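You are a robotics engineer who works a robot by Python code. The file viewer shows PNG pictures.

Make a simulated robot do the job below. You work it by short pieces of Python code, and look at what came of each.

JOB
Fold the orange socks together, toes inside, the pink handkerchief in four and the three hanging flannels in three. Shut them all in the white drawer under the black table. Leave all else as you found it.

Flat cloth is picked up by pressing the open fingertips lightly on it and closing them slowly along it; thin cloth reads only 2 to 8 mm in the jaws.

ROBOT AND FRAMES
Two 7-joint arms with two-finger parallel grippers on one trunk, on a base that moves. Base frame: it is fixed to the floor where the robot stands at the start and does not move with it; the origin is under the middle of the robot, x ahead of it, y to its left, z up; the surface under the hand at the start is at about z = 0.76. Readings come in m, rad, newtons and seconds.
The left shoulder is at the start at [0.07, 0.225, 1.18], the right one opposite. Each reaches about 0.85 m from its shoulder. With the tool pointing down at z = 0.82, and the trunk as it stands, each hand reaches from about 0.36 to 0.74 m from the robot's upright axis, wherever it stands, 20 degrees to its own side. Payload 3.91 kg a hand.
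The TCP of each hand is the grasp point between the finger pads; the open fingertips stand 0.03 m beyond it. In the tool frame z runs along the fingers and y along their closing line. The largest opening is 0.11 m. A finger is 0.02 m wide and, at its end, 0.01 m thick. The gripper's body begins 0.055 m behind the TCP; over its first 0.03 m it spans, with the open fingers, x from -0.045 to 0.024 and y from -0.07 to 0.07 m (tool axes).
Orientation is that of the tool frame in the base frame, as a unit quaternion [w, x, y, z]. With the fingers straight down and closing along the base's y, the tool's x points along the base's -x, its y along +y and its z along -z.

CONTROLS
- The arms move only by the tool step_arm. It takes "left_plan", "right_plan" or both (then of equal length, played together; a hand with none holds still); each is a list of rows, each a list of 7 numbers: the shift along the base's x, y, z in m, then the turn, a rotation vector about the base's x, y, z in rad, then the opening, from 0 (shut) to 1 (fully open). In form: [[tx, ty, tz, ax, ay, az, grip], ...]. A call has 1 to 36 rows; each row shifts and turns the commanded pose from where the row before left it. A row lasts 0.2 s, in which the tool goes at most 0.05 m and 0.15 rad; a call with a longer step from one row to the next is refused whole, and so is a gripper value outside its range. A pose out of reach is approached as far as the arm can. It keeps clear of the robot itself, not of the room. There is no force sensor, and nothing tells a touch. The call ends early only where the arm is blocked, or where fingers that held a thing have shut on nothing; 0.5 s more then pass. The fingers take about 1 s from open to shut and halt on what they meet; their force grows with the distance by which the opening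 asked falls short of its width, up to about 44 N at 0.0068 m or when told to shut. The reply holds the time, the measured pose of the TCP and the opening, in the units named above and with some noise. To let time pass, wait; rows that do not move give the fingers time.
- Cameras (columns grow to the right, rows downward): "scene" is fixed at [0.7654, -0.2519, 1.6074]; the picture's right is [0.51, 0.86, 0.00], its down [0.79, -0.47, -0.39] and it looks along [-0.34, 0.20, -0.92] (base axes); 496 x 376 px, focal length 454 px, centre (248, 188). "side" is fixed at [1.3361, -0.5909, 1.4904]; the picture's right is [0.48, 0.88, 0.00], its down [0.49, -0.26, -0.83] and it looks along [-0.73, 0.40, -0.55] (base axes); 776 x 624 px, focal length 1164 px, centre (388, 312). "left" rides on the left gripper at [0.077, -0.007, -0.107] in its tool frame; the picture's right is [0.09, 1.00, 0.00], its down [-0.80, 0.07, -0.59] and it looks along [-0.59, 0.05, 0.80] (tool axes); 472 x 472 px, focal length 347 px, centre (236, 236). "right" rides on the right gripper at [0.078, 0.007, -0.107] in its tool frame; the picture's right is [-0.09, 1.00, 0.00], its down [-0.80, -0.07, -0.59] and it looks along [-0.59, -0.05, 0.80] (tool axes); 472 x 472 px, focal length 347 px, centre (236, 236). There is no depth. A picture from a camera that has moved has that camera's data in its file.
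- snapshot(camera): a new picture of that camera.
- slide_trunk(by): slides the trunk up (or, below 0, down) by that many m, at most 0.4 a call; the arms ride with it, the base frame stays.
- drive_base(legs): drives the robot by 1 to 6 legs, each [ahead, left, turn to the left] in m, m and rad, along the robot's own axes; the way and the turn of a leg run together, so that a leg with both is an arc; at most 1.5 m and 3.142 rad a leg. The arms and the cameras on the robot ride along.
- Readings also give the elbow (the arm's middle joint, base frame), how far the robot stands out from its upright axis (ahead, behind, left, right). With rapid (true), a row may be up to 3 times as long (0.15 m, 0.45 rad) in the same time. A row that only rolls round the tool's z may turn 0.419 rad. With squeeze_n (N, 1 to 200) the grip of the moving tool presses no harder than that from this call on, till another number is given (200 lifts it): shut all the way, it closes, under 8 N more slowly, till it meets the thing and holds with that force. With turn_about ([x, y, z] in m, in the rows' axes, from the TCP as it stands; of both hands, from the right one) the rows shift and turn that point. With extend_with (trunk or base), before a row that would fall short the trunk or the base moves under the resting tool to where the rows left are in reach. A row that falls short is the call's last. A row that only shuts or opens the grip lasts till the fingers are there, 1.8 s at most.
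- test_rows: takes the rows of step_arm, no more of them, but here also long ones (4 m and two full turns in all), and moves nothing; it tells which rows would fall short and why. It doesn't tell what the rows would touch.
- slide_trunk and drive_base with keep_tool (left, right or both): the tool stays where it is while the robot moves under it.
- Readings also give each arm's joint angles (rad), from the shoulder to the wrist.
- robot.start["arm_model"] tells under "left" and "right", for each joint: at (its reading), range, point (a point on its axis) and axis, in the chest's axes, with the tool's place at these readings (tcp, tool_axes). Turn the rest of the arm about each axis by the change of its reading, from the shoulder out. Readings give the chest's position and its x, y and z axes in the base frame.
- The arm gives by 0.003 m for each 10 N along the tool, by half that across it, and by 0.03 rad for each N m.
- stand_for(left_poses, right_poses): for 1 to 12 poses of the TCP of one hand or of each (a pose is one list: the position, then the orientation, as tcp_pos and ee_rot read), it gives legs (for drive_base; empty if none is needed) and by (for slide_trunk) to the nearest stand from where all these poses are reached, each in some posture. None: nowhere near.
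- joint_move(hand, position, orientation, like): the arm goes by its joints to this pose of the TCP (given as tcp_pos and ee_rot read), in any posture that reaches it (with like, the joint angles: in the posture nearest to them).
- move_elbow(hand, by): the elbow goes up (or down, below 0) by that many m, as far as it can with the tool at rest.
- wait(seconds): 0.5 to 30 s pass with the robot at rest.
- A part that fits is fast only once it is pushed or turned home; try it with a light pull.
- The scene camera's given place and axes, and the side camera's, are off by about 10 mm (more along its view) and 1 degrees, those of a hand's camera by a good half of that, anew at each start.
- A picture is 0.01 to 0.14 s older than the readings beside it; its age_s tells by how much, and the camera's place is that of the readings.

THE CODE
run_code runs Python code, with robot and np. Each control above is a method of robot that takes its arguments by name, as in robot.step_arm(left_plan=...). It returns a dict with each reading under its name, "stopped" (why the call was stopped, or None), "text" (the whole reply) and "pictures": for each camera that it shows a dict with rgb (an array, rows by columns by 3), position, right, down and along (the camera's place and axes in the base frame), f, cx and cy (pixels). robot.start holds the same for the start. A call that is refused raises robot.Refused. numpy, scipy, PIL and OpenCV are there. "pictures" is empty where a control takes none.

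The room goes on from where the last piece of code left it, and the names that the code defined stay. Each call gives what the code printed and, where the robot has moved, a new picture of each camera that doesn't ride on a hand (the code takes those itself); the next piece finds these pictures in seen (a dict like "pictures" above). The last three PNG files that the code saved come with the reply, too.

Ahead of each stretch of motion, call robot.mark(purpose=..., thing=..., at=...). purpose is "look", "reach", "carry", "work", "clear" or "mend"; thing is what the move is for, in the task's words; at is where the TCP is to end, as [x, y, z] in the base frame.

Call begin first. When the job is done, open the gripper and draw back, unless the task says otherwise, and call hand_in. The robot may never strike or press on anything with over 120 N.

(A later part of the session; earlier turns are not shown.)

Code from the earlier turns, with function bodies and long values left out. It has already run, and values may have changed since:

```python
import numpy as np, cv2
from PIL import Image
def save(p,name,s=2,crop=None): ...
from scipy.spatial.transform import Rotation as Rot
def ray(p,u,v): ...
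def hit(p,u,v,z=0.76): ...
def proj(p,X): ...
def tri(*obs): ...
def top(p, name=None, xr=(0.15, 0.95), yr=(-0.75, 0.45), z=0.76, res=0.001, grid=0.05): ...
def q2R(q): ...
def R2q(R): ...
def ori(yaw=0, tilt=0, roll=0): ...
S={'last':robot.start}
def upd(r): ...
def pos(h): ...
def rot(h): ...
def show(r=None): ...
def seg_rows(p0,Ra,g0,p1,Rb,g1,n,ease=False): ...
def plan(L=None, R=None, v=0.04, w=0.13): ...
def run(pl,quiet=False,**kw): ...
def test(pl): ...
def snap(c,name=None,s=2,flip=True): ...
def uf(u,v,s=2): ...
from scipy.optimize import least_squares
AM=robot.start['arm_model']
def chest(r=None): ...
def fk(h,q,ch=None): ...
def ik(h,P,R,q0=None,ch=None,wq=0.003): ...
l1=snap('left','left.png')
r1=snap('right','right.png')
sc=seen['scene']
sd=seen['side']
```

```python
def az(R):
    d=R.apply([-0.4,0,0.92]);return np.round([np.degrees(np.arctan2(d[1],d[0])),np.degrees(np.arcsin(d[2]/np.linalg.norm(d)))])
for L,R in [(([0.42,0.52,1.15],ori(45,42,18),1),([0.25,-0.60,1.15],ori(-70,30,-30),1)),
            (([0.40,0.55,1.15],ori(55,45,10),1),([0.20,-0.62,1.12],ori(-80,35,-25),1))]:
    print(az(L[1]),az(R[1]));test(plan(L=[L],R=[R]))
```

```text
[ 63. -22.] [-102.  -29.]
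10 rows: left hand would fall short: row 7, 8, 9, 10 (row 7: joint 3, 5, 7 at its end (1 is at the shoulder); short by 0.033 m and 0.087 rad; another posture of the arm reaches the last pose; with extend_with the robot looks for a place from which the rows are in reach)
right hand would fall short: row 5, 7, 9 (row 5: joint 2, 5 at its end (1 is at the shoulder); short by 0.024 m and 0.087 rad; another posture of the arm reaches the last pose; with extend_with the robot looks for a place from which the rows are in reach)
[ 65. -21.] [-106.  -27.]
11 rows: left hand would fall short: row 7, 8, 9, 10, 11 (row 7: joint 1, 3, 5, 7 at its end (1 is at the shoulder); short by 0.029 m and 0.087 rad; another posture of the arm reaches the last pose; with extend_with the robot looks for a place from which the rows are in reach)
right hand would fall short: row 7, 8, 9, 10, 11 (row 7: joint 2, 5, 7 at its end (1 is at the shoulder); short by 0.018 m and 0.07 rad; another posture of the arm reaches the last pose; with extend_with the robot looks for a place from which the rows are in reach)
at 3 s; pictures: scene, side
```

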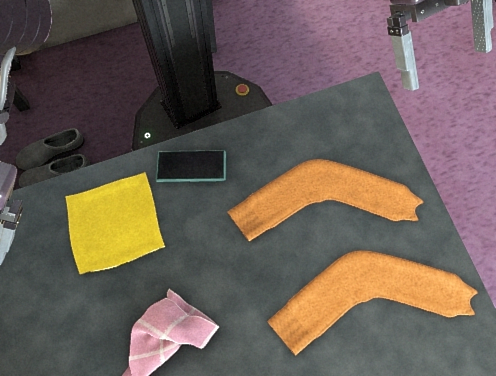

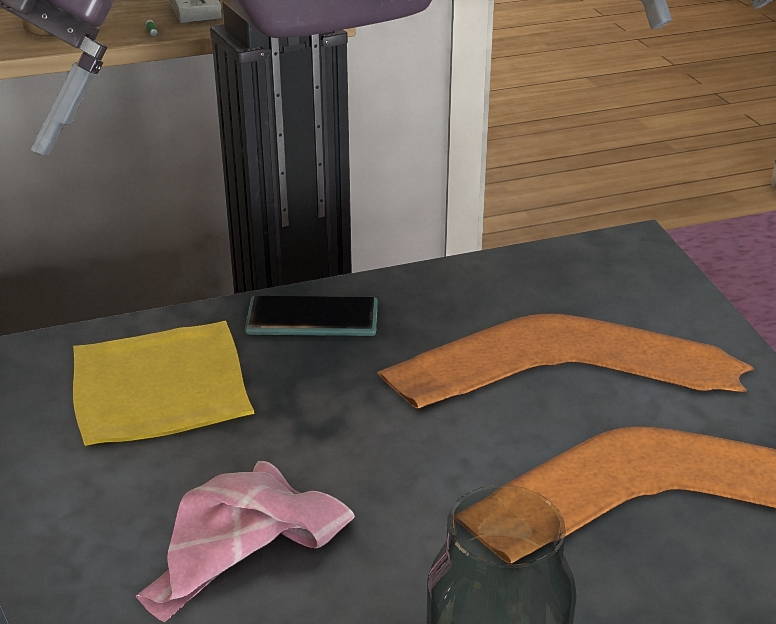

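```python
# triangulate a few flat features for table height
print(tri((p_scene,363/2.5,431/2.5),(p_side,385/1.7,546/1.7)))
print('yellow FL',tri((p_scene,412/2.5,617/2.5),(p_side,432/1.7,702/1.7),(p_right,673/2,290/2)))
print('yellow FR',tri((p_scene,200/2.5,685/2.5),(p_side,145/1.7,757/1.7),(p_right,333/2,256/2)))
print('toe',tri((p_scene,1046/2.5,552/2.5),(p_side,1270/1.7,666/1.7),(p_left,647/2,577/2)))
print('toe2',tri((p_scene,1058/2.5,505/2.5),(p_side,1282/1.7,628/1.7),(p_left,722/2,546/2)))
for nm,p,u,v in [('r yFL',p_right,673/2,290/2),('s yFL',p_scene,412/2.5,617/2.5),('d yFL',p_side,432/1.7,702/1.7),('r yFR',p_right,333/2,256/2),('s yFR',p_scene,200/2.5,685/2.5),('d',p_side,145/1.7,757/1.7),('l toe',p_left,647/2,577/2),('s toe',p_scene,1046/2.5,552/2.5),('d toe',p_side,1270/1.7,666/1.7),('l fartoe',l1,*uf(483,857)),('s fartoe',p_scene,1187/2.5,787/2.5)]:
    print(nm,hit(p,u,v).round(4))
c,C=chest()
for dz in [0,-0.1,-0.18]:
  for yaw,tilt in [(-45,0),(-45,20),(-45,35),(0,30)]:
    best=None
    for s in np.arange(0,0.2,0.01):
        P=np.array([0.72+s*0.707,0.035+s*0.707,0.79])
        q,e=ik('left',P,ori(yaw,tilt),q0=robot.start['left_joint angles'],ch=(c+[0,0,dz],C),wq=0.0003)
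        if e<0.001: best=(P.round(3),q.round(2))
        else: break
    print(dz,yaw,tilt,best)
```

```text
(array([ 0.3154368 , -0.2349138 ,  0.76814435]), [array([-2.7, -0.1]), array([4.9, 0.9])])
yellow FL (array([ 0.47701192, -0.27885063,  0.76302663]), [array([-6.,  3.]), array([-2.1,  5.5]), array([17.5, -1.5])])
yellow FR (array([ 0.44378078, -0.43994605,  0.76812295]), [array([-7.7,  3.3]), array([-3.2,  0.3]), array([18.6, -1.6])])
toe (array([0.68587955, 0.17559832, 0.77150551]), [array([-2.2,  1.2]), array([ 0.8, -0.3]), array([3.4, 1.4])])
toe2 (array([0.65999659, 0.20975215, 0.77071708]), [array([-2. ,  1.1]), array([ 1. , -0.3]), array([3.1, 1.1])])
r yFL [ 0.4783 -0.295   0.76  ]
s yFL [ 0.4767 -0.2663  0.76  ]
d yFL [ 0.4664 -0.2723  0.76  ]
r yFR [ 0.4463 -0.4594  0.76  ]
s yFR [ 0.4424 -0.427   0.76  ]
d [ 0.4349 -0.4355  0.76  ]
l toe [0.6953 0.1765 0.76  ]
s toe [0.6851 0.1869 0.76  ]
d toe [0.6756 0.1866 0.76  ]
l fartoe [0.8825 0.1413 0.76  ]
s fartoe [0.8784 0.1598 0.76  ]
0 -45 0 None
0 -45 20 None
0 -45 35 (array([0.755, 0.07 , 0.79 ]), array([ 1.35, -0.03, -2.46,  0.31, -0.18,  0.62,  1.96]))
0 0 30 (array([0.748, 0.063, 0.79 ]), array([ 1.37, -0.23, -2.55,  0.28, -0.62,  0.34,  2.63]))
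-0.1 -45 0 None
-0.1 -45 20 (array([0.741, 0.056, 0.79 ]), array([ 1.54, -0.18, -2.55,  0.24, -0.62,  0.89,  1.86]))
-0.1 -45 35 (array([0.791, 0.106, 0.79 ]), array([ 1.47, -0.01, -2.55,  0.22, -0.16,  0.83,  2.04]))
-0.1 0 30 (array([0.784, 0.099, 0.79 ]), array([ 1.52, -0.19, -2.55,  0.23, -0.7 ,  0.52,  2.54]))
-0.18 -45 0 None
-0.18 -45 20 (array([0.741, 0.056, 0.79 ]), array([ 1.77, -0.11, -2.55,  0.48, -0.62,  0.92,  1.95]))
-0.18 -45 35 (array([0.798, 0.113, 0.79 ]), array([ 1.66,  0.03, -2.51,  0.35, -0.26,  0.87,  2.01]))
-0.18 0 30 (array([0.791, 0.106, 0.79 ]), array([ 1.69, -0.16, -2.55,  0.33, -0.76,  0.6 ,  2.53]))
at 3 s; pictures: none, as the robot has not moved
```

```python
def zoom(p,cs,name,hw=20,s=8,cols=4,gain=1.0,pts=None):
    tiles=[]
    for (u,v) in cs:
        u0,v0=int(round(u))-hw,int(round(v))-hw
        im=cv2.copyMakeBorder(np.asarray(p['rgb']),100,100,100,100,cv2.BORDER_CONSTANT)[v0+100:v0+100+2*hw,u0+100:u0+100+2*hw]
        im=(255*(im/255.)**(1/gain)).astype(np.uint8)
        im=cv2.resize(im,None,fx=s,fy=s,interpolation=cv2.INTER_CUBIC)
        for k in range(u0,u0+2*hw):
            if k%10==0: cv2.line(im,((k-u0)*s,0),((k-u0)*s,8),(0,255,255),1);cv2.putText(im,str(k),((k-u0)*s-10,20),0,0.4,(0,255,255),1)
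        for k in range(v0,v0+2*hw):
            if k%10==0: cv2.line(im,(0,(k-v0)*s),(8,(k-v0)*s),(0,255,255),1);cv2.putText(im,str(k),(10,(k-v0)*s+4),0,0.4,(0,255,255),1)
        if pts is not None:
            for a,b in pts: cv2.circle(im,(int((a-u0)*s),int((b-v0)*s)),2,(255,0,0),-1)
        tiles.append(im)
    while len(tiles)%cols: tiles.append(np.zeros_like(tiles[0]))
    im=np.vstack([np.hstack(tiles[i:i+cols]) for i in range(0,len(tiles),cols)])
    if name: Image.fromarray(im).save(name)
    return im
a=zoom(l1,[(82,195),(366,215)],None,hw=40,s=6,cols=2,gain=1.3);b=zoom(r1,[(103,200),(345,183)],None,hw=40,s=6,cols=2,gain=1.3)
Image.fromarray(np.vstack([a,b])).save('z1.png')
def tips(r,h,op=None):
    P=np.array(r[h+'_tcp_pos']);R=q2R(r[h+'_ee_rot']);o=(op or r[h+'_opening'])/2
    return np.array([P+R.apply([x,s*(o+t),0.03]) for s in(-1,1) for t in (0,0.01) for x in(-.01,.01)])
T0=np.vstack([tips(robot.start,'left'),tips(robot.start,'right')])
zoom(p_side,[(45,260),(178,230),(517,228),(616,202)],'z2.png',hw=20,s=8,pts=proj(p_side,T0))
zoom(p_scene,[(30,230),(104,195),(306,156),(372,115)],'z3.png',hw=20,s=8,pts=proj(p_scene,T0))
print(proj(p_side,T0).round(1))
```

```text
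[[516.2 238.9]
 [505.2 230.1]
 [507.8 241.3]
 [496.9 232.5]
 [604.6 213.6]
 [592.9 205.5]
 [612.3 211.4]
 [600.6 203.4]
 [ 39.8 274.2]
 [ 34.1 263.8]
 [ 28.4 277.1]
 [ 22.9 266.6]
 [159.5 243.8]
 [152.3 234.3]
 [169.9 241.2]
 [162.6 231.7]]
at 3 s; pictures: z1.png, z2.png, z3.png
```

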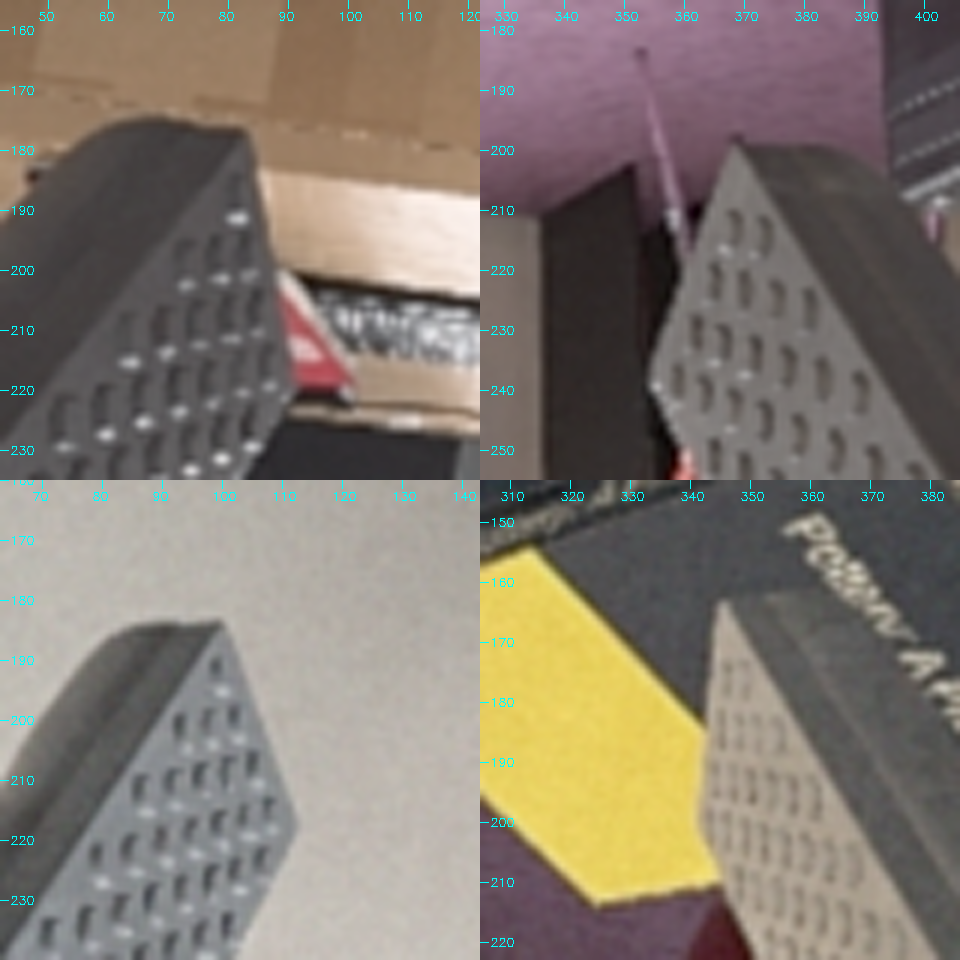

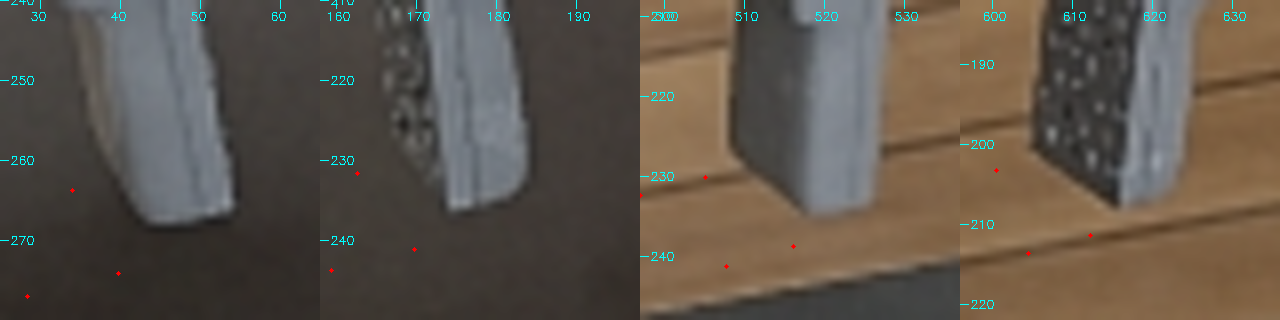

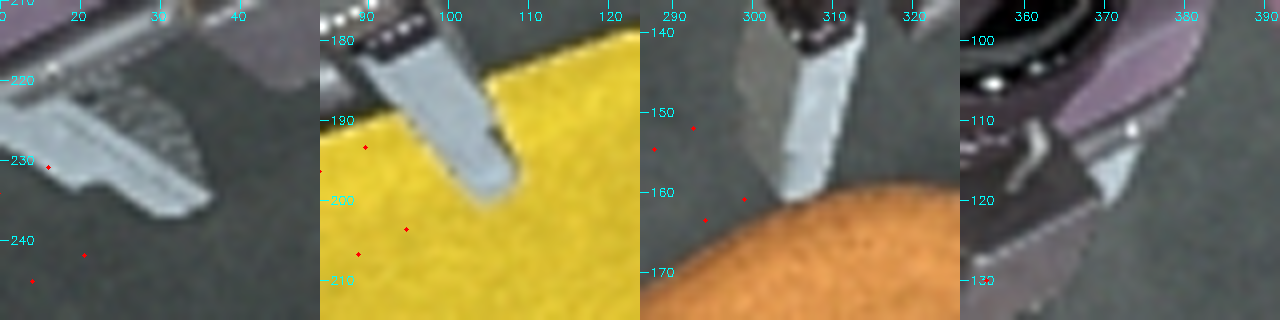

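```python
CAL={c:np.zeros(6) for c in ['scene','side','left','right']}
def fix(p,c,x=None):
    x=CAL[c] if x is None else x
    B=np.array([p['right'],p['down'],p['along']],float).T
    U,_,Vt=np.linalg.svd(B);B=U@Vt
    B2=B@Rot.from_rotvec(x[3:6]).as_matrix()
    q=dict(p);q['position']=np.array(p['position'])+B@x[:3];q['right'],q['down'],q['along']=B2.T
    q['raw']=p;q['cam']=c
    return q
def toolpt(r,h,x): return np.array(r[h+'_tcp_pos'])+q2R(r[h+'_ee_rot']).apply(x)
st=robot.start;o=0.0549
KN=[] # cam,pic,X,uv,sigma
for h,p,uvs in [('left',p_left,[(83,176.5),(91.5,220.5),(368.5,199),(354,239)]),('right',p_right,[(99.5,183.5),(112.5,218),(345.2,163),(341.5,202)])]:
    for x,uv in zip([(.01,-o,.03),(-.01,-o,.03),(.01,o,.03),(-.01,o,.03)],uvs): KN.append((h,p,toolpt(st,h,x),uv,2.0))
for c,p,uvs in [('side',p_side,[(54.3,266.3),(174,236.2),(526,233.3),(616,208.2)]),('scene',p_scene,[(36.7,234.7),(104,201.3),(309,160),(370.5,121)])]:
    for (h,s),uv in zip([('right',-1),('right',1),('left',-1),('left',1)],uvs): KN.append((c,p,toolpt(st,h,(-.01,s*o,.03)),uv,1.2 if c=='side' else 0.8))
LN=[('left',p_left,toolpt(st,'left',(-.01,-o,.03)),toolpt(st,'left',(-.01,-o,-.02)),(15,345)),('left',p_left,toolpt(st,'left',(-.01,o,.03)),toolpt(st,'left',(-.01,o,-.02)),(415,366.5)),
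    ('right',p_right,toolpt(st,'right',(-.01,-o,.03)),toolpt(st,'right',(-.01,-o,-.02)),(75,296)),('right',p_right,toolpt(st,'right',(-.01,o,.03)),toolpt(st,'right',(-.01,o,-.02)),(378.5,275))]
A=lambda u,v:('scene',p_scene,(u/2.5,v/2.5));Bq=lambda u,v:('side',p_side,(u/1.7,v/1.7))
FT=[ (0.002,[A(363,431),Bq(385,546)]),(0.002,[A(164,492),Bq(125,588)]),
 (0.003,[A(412,617),Bq(432,702),('right',p_right,(673/2,290/2))]),(0.003,[A(200,685),Bq(145,757),('right',p_right,(333/2,256/2))]),
 (0.004,[A(1046,552),Bq(1270,666),('left',p_left,(647/2,577/2))]),(0.004,[A(1058,505),Bq(1282,628),('left',p_left,(722/2,546/2))]),
 (0.004,[A(569,529),Bq(642,634)]),(0.004,[A(624,603),Bq(712,695),('right',p_right,(936/2,394/2))]),(0.004,[A(739,888),Bq(868,957)]),
 (0.004,[A(1187,787),('left',l1,uf(483,857))]),(0.004,[A(1195,731),('left',l1,uf(436,881))]),
 (0.0,[A(946,180),Bq(1113,373)])]
cams=['scene','side','left','right']
def bundle(zt0=0.76,zs=0.005):
    X0=np.array([hit(f[1][0][1],*f[1][0][2]) for f in FT])
    def res(x):
        cal={c:x[6*i:6*i+6] for i,c in enumerate(cams)};zt=x[24];X=x[25:].reshape(-1,3);r=[]
        for c,p,P,uv,sg in KN: r+=list((proj(fix(p,c,cal[c]),P)-uv)/sg)
        for c,p,P,Q,uv in LN:
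            a,b=proj(fix(p,c,cal[c]),np.array([P,Q]));d=(b-a)/np.linalg.norm(b-a);e=np.array(uv)-a;r.append((d[0]*e[1]-d[1]*e[0])/2.5)
        for (dz,obs),P in zip(FT,X):
            for c,p,uv in obs: r+=list((proj(fix(p,c,cal[c]),P)-uv)/(1.0 if c=='scene' else 1.5))
            if dz is not None: r.append((P[2]-zt-dz)/(0.0005+dz*0.6))
        for c in cams:
            k=1 if c in('scene','side') else 0.6
            r+=list(cal[c]/(k*np.array([.01,.01,.02,.0175,.0175,.0175])))
        r.append((zt-zt0)/zs);return np.array(r)
    s=least_squares(res,np.r_[np.zeros(24),zt0,X0.ravel()],x_scale=0.01)
    for i,c in enumerate(cams): CAL[c]=s.x[6*i:6*i+6];print(c,(CAL[c][:3]*1000).round(1),np.degrees(CAL[c][3:]).round(2))
    print('zt',s.x[24],'rms',np.sqrt(np.mean(s.fun**2)),'max',np.abs(s.fun).max(),np.argmax(np.abs(s.fun)))
    return s
s=bundle();print(s.x[25:].reshape(-1,3).round(4));print(s.fun.round(1))
```

```text
scene [-15.4  -5.7  -0.8] [-1.07 -0.51 -0.52]
side [ 0.6 -3.9 -4.1] [-0.56 -0.65 -0.15]
left [ 7.1 -7.  17.9] [ 0.52 -1.26  0.15]
right [ 7.1  0.2 -2.2] [-0.09 -0.3   0.17]
zt 0.7609396369248408 rms 1.352664301265 max 8.989654407148713 31
[[ 0.3157 -0.257   0.7637]
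 [ 0.2833 -0.4187  0.7639]
 [ 0.4777 -0.2907  0.7643]
 [ 0.4454 -0.4527  0.7636]
 [ 0.6788  0.1652  0.7608]
 [ 0.6531  0.1979  0.761 ]
 [ 0.4768 -0.1526  0.7644]
 [ 0.5502 -0.1444  0.7655]
 [ 0.7687 -0.1779  0.7661]
 [ 0.8724  0.137   0.7648]
 [ 0.845   0.1691  0.7653]
 [ 0.355   0.3054  0.761 ]]
[ 0.5  0.1  0.7  0.   0.6 -0.8  0.7 -0.2  0.  -0.3  0.2  0.8  0.7 -0.4
  0.4 -0.1  0.4  0.1 -0.6  0.1  2.3 -1.3  1.1 -1.4 -0.8  0.3 -0.8 -0.9
  4.2 -4.6 -7.6  9.  -0.2 -1.1 -0.4 -0.6 -0.  -0.6  0.   0.8  0.5 -0.6
 -0.8  0.4  1.1  0.6  0.4 -0.3  0.   0.  -0.4  0.   0.1 -0.   0.3 -0.4
 -0.2  0.5 -0.1 -0.1  1.3 -1.3 -1.   0.4 -0.5  0.9 -1.4  1.5 -1.  -1.1
  0.1 -0.5  0.6 -1.3  0.4  0.1 -0.3 -0.2 -0.2  0.7 -0.4 -0.2 -0.1 -0.5
  0.   0.2  1.1 -0.3 -0.8  0.3  0.4  0.4 -0.1 -0.4 -0.2 -0.1  0.9 -0.1
 -0.8 -0.8  0.1  0.8 -0.6 -0.7  0.9  0.1 -1.5 -0.6 -0.  -1.1 -0.5 -0.5
  0.1 -0.4 -0.2 -0.6 -0.6 -0.2  1.2 -1.2  1.5  0.9 -2.1  0.3  1.2  0.
 -0.2 -0.2 -0.5  0.3  0.2]
at 3 s; pictures: none, as the robot has not moved
```

```python
KN.pop(-1)
s=bundle();print(s.x[25:].reshape(-1,3).round(4))
def get(c): return fix(seen[c],c)
def snap(c,name=None,s=2,flip=True):
    p=robot.snapshot(camera=c)['pictures'][c]
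    if name:
        im=p['rgb'][::-1,::-1] if (flip and c in('left','right')) else p['rgb']
        save(np.ascontiguousarray(im),name,s)
    return fix(p,c)
top(get('scene'),'t1.png',xr=(0.25,0.95),yr=(-0.55,0.35),z=0.765,res=0.0008);top(get('side'),'t2.png',xr=(0.25,0.95),yr=(-0.55,0.35),z=0.765,res=0.0008);
```

```text
scene [ -9.3   0.8 -13.6] [-0.28 -0.67 -0.82]
side [ 2.1 -0.7 -9.1] [-0.36 -0.64 -0.37]
left [ 3.5 -7.2 17.8] [0.48 0.22 0.1 ]
right [ 5.9  1.3 -2.6] [0.33 0.11 0.08]
zt 0.7591529808916081 rms 0.4033028965607141 max 1.4805270593926225 118
[[ 0.3103 -0.2544  0.7614]
 [ 0.2789 -0.4184  0.7618]
 [ 0.4762 -0.2886  0.7625]
 [ 0.4445 -0.452   0.7618]
 [ 0.6777  0.1724  0.7609]
 [ 0.6518  0.2052  0.7613]
 [ 0.4731 -0.1482  0.7618]
 [ 0.5486 -0.1404  0.7637]
 [ 0.7695 -0.1736  0.7645]
 [ 0.8738  0.1475  0.7634]
 [ 0.8459  0.1796  0.7641]
 [ 0.3451  0.3183  0.7591]]
at 3 s; pictures: t1.png, t2.png
```

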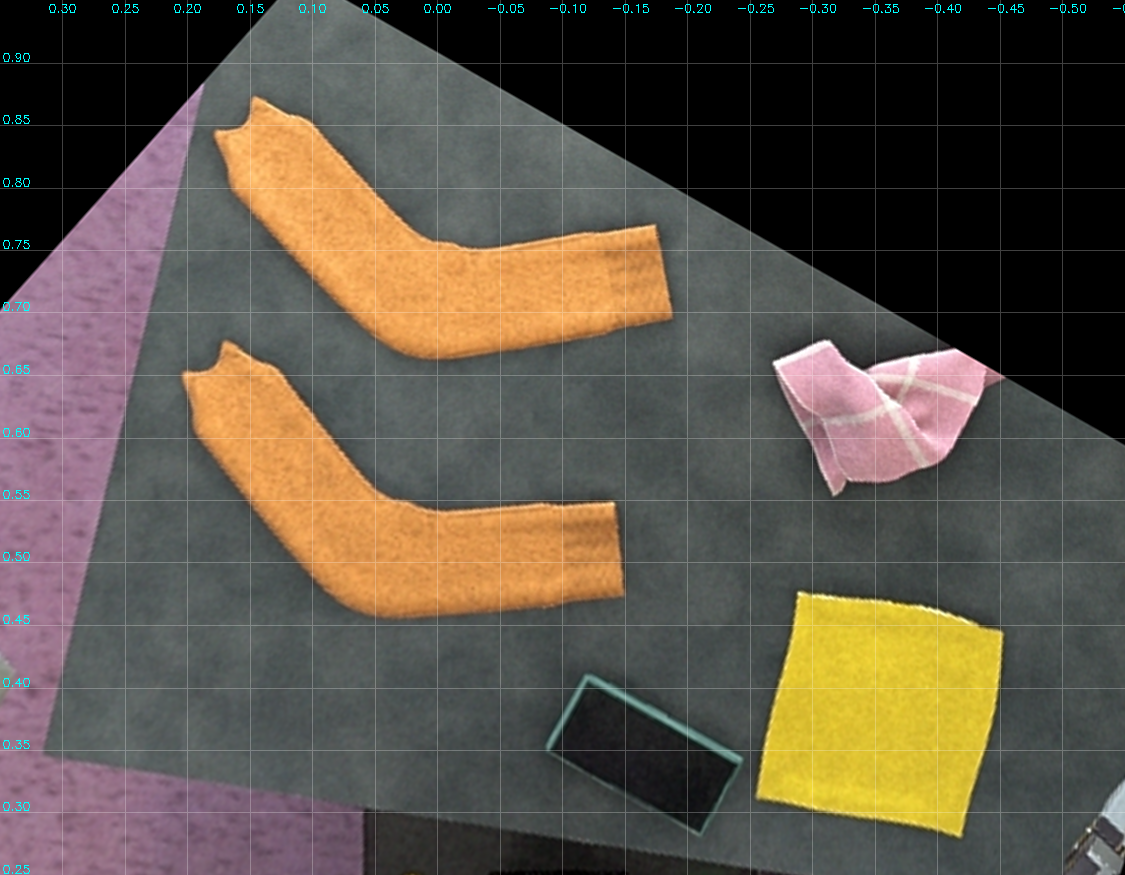

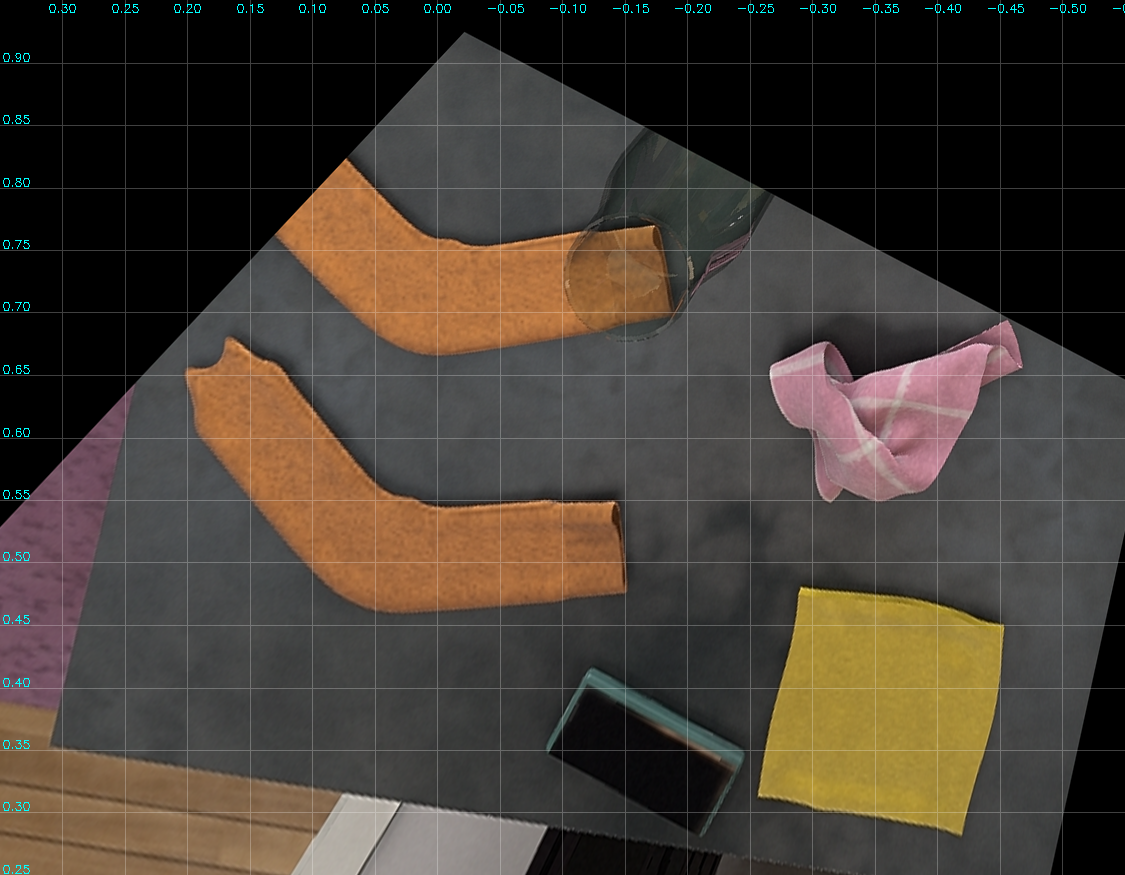

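```python
ZT=0.759
def tcp_for(xy,R,zt):
    # TCP so that the lowest fingertip edge is at (xy, zt)
    c=[R.apply([x,0,0.03]) for x in(-.01,.01)]
    lo=min(c,key=lambda v:v[2]);mid=R.apply([0,0,0.03])
    w=min(1,abs(c[0][2]-c[1][2])/0.004);pt=w*lo+(1-w)*mid
    return np.array([xy[0]-pt[0],xy[1]-pt[1],zt-lo[2]])
RL=ori(-43,32);RR=ori(7.5,22)
gL=np.array([0.769,0.066]);gR=np.array([0.727,-0.138])
robot.mark(purpose='reach',thing='far orange sock',at=list(tcp_for(gL,RL,ZT)))
upd(robot.slide_trunk(by=-0.1));show()
PL=tcp_for(gL,RL,ZT);PR=tcp_for(gR,RR,ZT)
test(plan(L=[(PL+[-0.02,0,0.06],RL,0.4),(PL,RL,0.4)],R=[(PR+[-0.02,0,0.06],RR,0.4),(PR,RR,0.4)]))
```

```text
left [0.5482 0.1514 1.0512] yaw/tilt/roll [-0.1 40.1 -0.1] open 0.1098 J [ 2.4   0.7  -1.95  1.96 -1.26 -0.02  2.81] elb [0.238, 0.404, 1.254]
right [ 0.4684 -0.4785  1.0528] yaw/tilt/roll [-25.   24.9 -29.8] open 0.1098 J [-0.28  2.56  0.26  1.77 -1.42  0.24  2.65] elb [0.158, -0.387, 1.318]
base [-0.001, 0.0024, 0.006] chest z 1.0798 t 4.5 stopped None
14 rows: right hand would fall short: row 9, 10, 11, 12, 13, 14 (row 9: joint 1, 2 at its end (1 is at the shoulder); short by 0.03 m and 0.052 rad; another posture of the arm reaches the last pose; with extend_with the robot looks for a place from which the rows are in reach)
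at 4 s; pictures: scene, side
```

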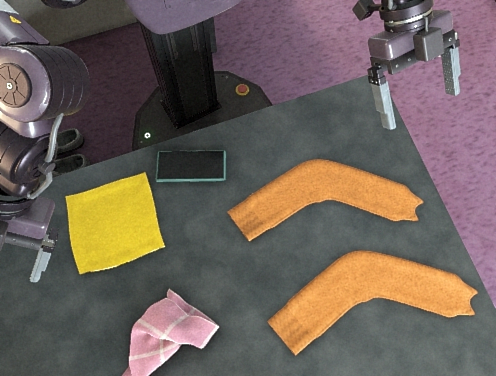

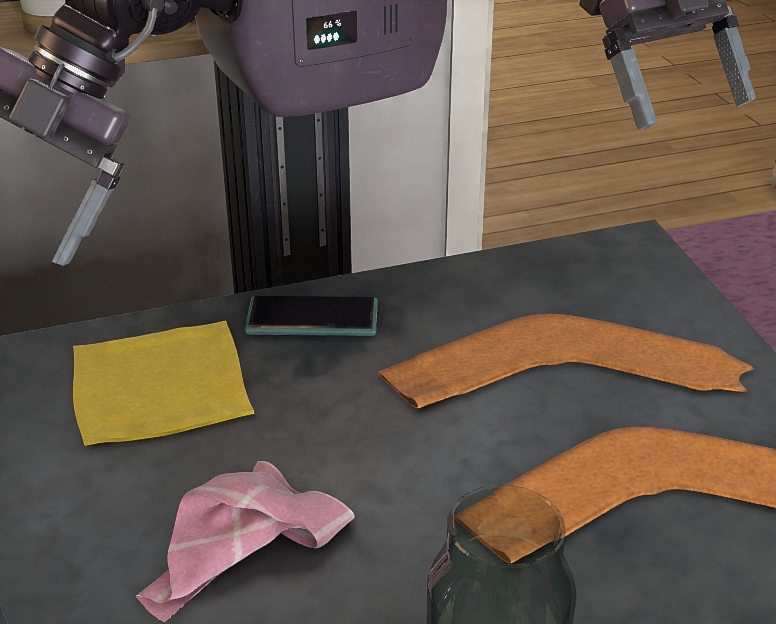

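```python
rng=np.random.default_rng(0)
def iks(h,P,R,n=40,ch=None):
    rg=np.array(AM[h]['range']);out=[]
    for i in range(n):
        q0=rng.uniform(rg[:,0],rg[:,1]);q,e=ik(h,P,R,q0,ch,wq=0.0001)
        if e<0.002 and not any(np.abs(q-o).max()<0.35 for o in out): out.append(q)
    out.sort(key=lambda q:-np.min(np.minimum(q-rg[:,0],rg[:,1]-q)[[0,1,2,4,5,6]]))
    return out
def lst(h,P,R,n=30,ch=None):
    rg=np.array(AM[h]['range'])
    o=iks(h,np.array(P),R,n,ch)
    for q in o: print(q.round(2),'margin',np.min(np.minimum(q-rg[:,0],rg[:,1]-q)[[0,1,2,4,5,6]]).round(2),'elb',fk(h,q,ch)[2][3].round(2))
    print();return o
lst('right',PR+[-0.02,0,0.06],RR);lst('right',[0.5,-0.1,0.79],ori(0,0));
```

```text
[ 0.96 -0.03  0.01  0.98 -1.02 -1.55  0.9 ] margin 0.37 elb [ 0.33 -0.21  0.93]
[ 0.87 -0.13 -0.18  1.11  0.59 -1.61 -0.49] margin 0.27 elb [ 0.31 -0.18  0.9 ]
[ 0.95 -0.18 -0.17  0.98  1.01 -1.56 -0.89] margin 0.22 elb [ 0.32 -0.17  0.92]
[ 1.96  0.18 -2.41  1.07 -0.75  0.4   2.5 ] margin 0.15 elb [ 0.35 -0.27  1.18]
[ 1.35  0.25 -0.91  0.78 -1.4  -0.68  1.7 ] margin 0.07 elb [ 0.36 -0.28  1.03]
[ 1.14 -0.38  0.27  0.78  1.4  -1.15 -1.45] margin 0.02 elb [ 0.33 -0.12  0.98]

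[ 2.04  0.28 -2.34  1.66 -0.91  0.4   2.91] margin 0.09 elb [ 0.34 -0.29  1.2 ]
[ 1.61  0.46 -1.72  1.55 -1.45  0.04  2.66] margin 0.02 elb [ 0.35 -0.34  1.09]
at 4 s; pictures: none, as the robot has not moved
```

```python
Pa=np.array([0.66,-0.17,0.93])
qa,e=ik('right',Pa,RR,q0=[1.96,0.18,-2.3,1.07,-0.75,0.4,2.5]);print(qa.round(2),e)
q0=np.array(S['last']['right_joint angles'])
for s_ in np.linspace(0,1,7):
    p,r,pts=fk('right',q0+(qa-q0)*s_);print(p.round(2),pts[3].round(2),pts[5].round(2))
robot.mark(purpose='reach',thing='far orange sock',at=[float(x) for x in PR])
try:
    upd(robot.joint_move(hand='right',position=[float(x) for x in Pa],orientation=R2q(RR),like=[float(x) for x in qa]));show()
except robot.Refused as ex: print(ex)
test(plan(L=[(PL+[-0.02,0,0.06],RL,0.4),(PL,RL,0.4)],R=[(PR+[-0.02,0,0.06],RR,0.4),(PR,RR,0.4)]))
```

```text
[ 2.19  0.37 -2.35  1.35 -0.89  0.39  2.47] 2.6003381170467912e-05
[ 0.46 -0.48  1.06] [ 0.16 -0.39  1.32] [ 0.44 -0.36  1.2 ]
[ 0.39 -0.59  1.  ] [ 0.07 -0.47  1.25] [ 0.36 -0.53  1.18]
[ 0.4  -0.57  0.88] [ 0.05 -0.52  1.14] [ 0.35 -0.58  1.06]
[ 0.48 -0.44  0.8 ] [ 0.12 -0.52  1.06] [ 0.42 -0.51  0.96]
[ 0.55 -0.28  0.79] [ 0.22 -0.48  1.05] [ 0.52 -0.38  0.95]
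[ 0.6  -0.18  0.84] [ 0.3  -0.41  1.12] [ 0.57 -0.25  1.01]
[ 0.66 -0.17  0.93] [ 0.31 -0.32  1.23] [ 0.59 -0.18  1.11]
left [0.5486 0.1521 1.0504] yaw/tilt/roll [-0.  40.  -0.2] open 0.1098 J [ 2.4   0.7  -1.95  1.97 -1.26 -0.02  2.81] elb [0.237, 0.405, 1.254]
right [ 0.6598 -0.1699  0.9297] yaw/tilt/roll [ 7.5 21.9  0.1] open 0.1098 J [ 2.16  0.41 -2.26  1.36 -0.96  0.33  2.43] elb [0.311, -0.331, 1.226]
base [-0.001, 0.0024, 0.006] chest z 1.0804 t 10.5 stopped None
10 rows: every row is in reach
at 11 s; pictures: scene, side
```

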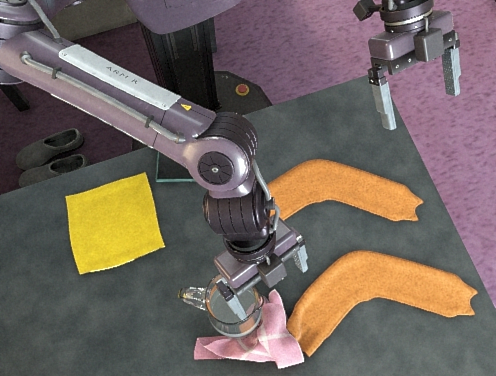

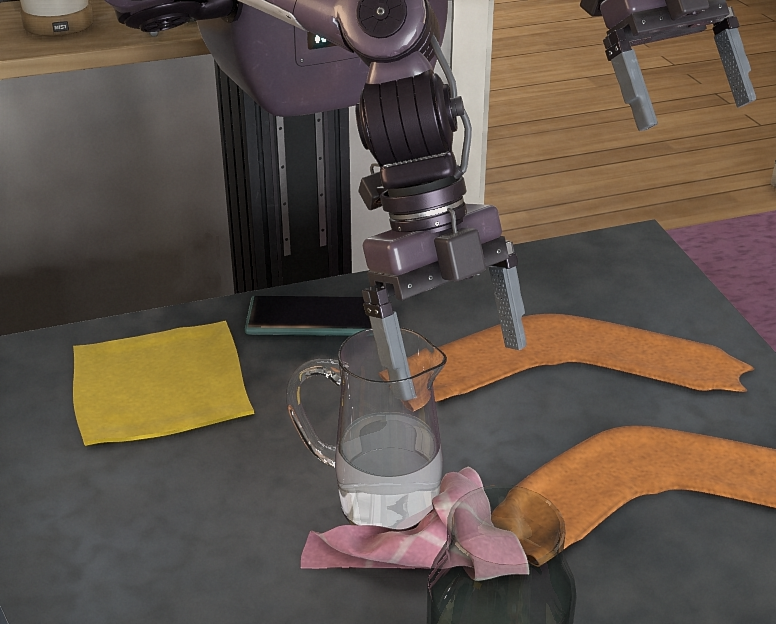

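```python
sc2=get('scene');sd2=get('side');rr2=snap('right','right.png')
J_bad0=q0.copy();J_bad1=np.array(S['last']['right_joint angles'])
save(sd2,'z1.png',3.5,crop=(270,270,560,600))
a=cv2.resize(np.ascontiguousarray(r1['rgb'][::-1,::-1][412:472,250:370]),None,fx=8,fy=8,interpolation=cv2.INTER_CUBIC)
b=cv2.resize(np.ascontiguousarray(p_right['rgb'][60:150,0:60]),None,fx=8,fy=8,interpolation=cv2.INTER_CUBIC)
c_=cv2.resize(np.ascontiguousarray(p_side['rgb'][534:624,0:60]),None,fx=8,fy=8,interpolation=cv2.INTER_CUBIC)
im=np.vstack([a,np.hstack([b,c_])]);im=(255*(im/255.)**0.75).astype(np.uint8);Image.fromarray(im).save('z2.png')
```

```text
at 11 s; pictures: right.png, z1.png, z2.png
```

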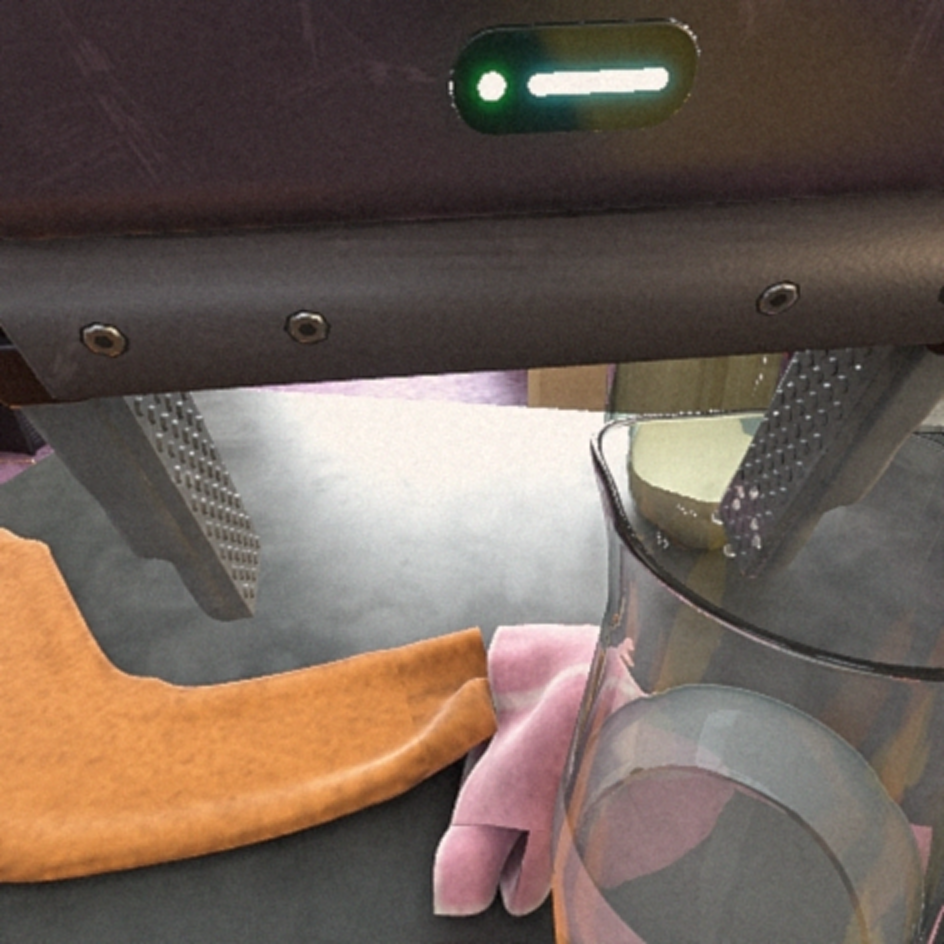

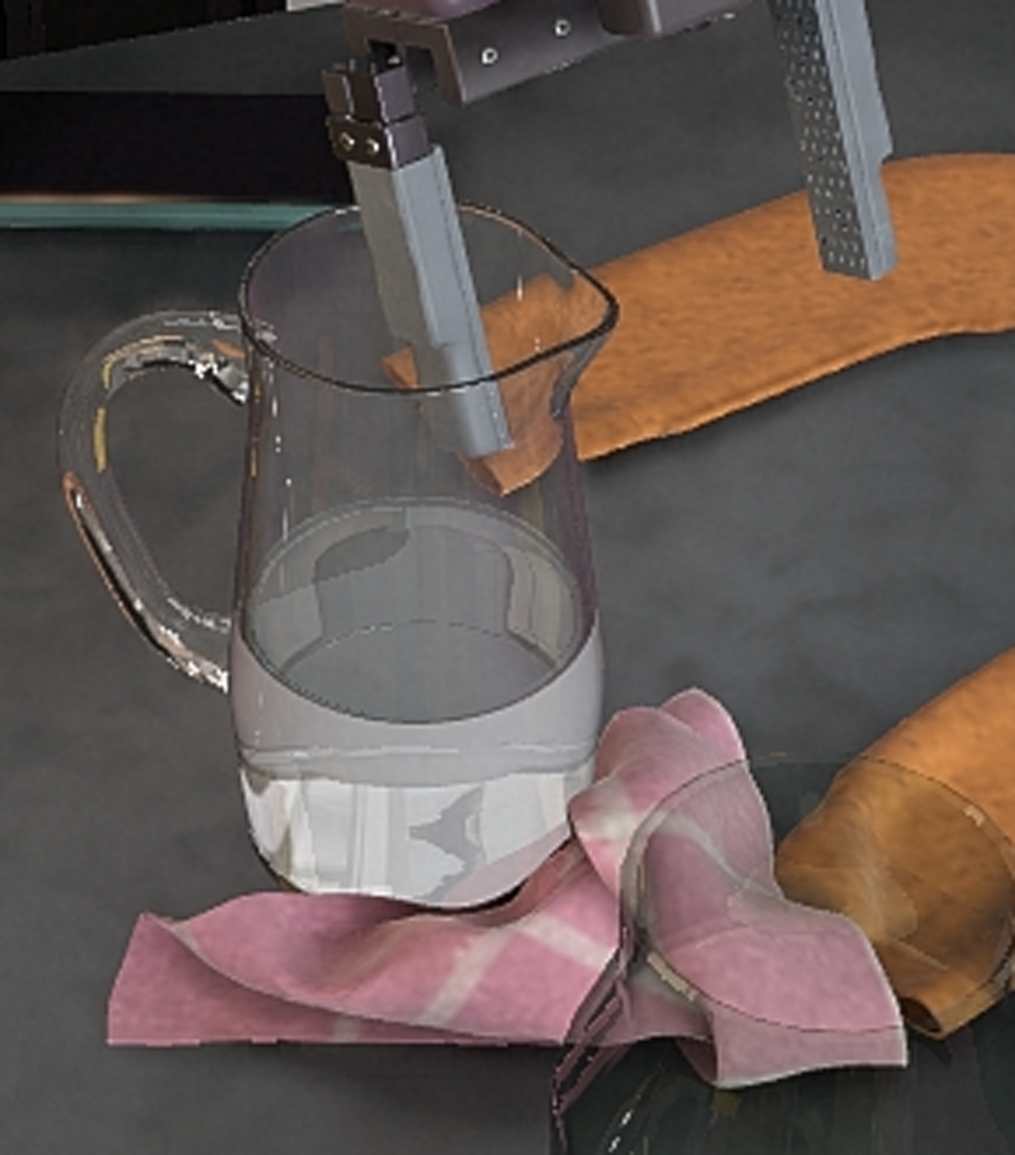

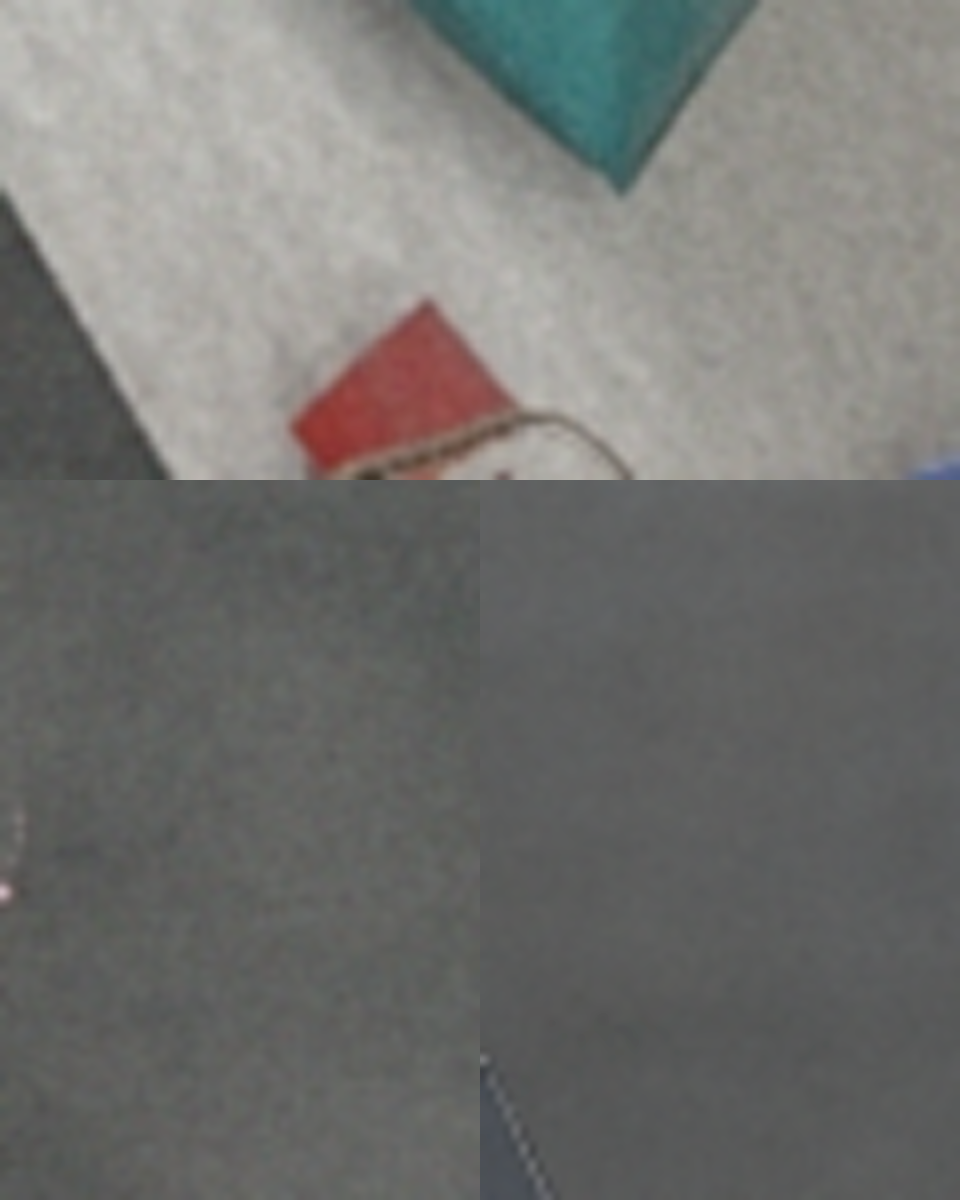

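```python
save(sc2,'z1.png',7,crop=(165,250,325,376))
a=zoom(p_right,[(10,105)],None,hw=40,s=8,cols=1,gain=1.4);b=zoom(sd2,[(10,600)],None,hw=40,s=8,cols=1,gain=1.4)
Image.fromarray(np.hstack([a,b])).save('z2.png')
zoom(r1,[(158,15)],'z3.png',hw=40,s=12,cols=1,gain=1.2);
print(tri((sd2,446.3,358.6),(rr2,*uf(593,440))))
```

```text
(array([ 0.67972764, -0.18988527,  0.92798766]), [array([ 0.3, -0.1]), array([-0.6, -0.2])])
at 11 s; pictures: z1.png, z2.png, z3.png
```

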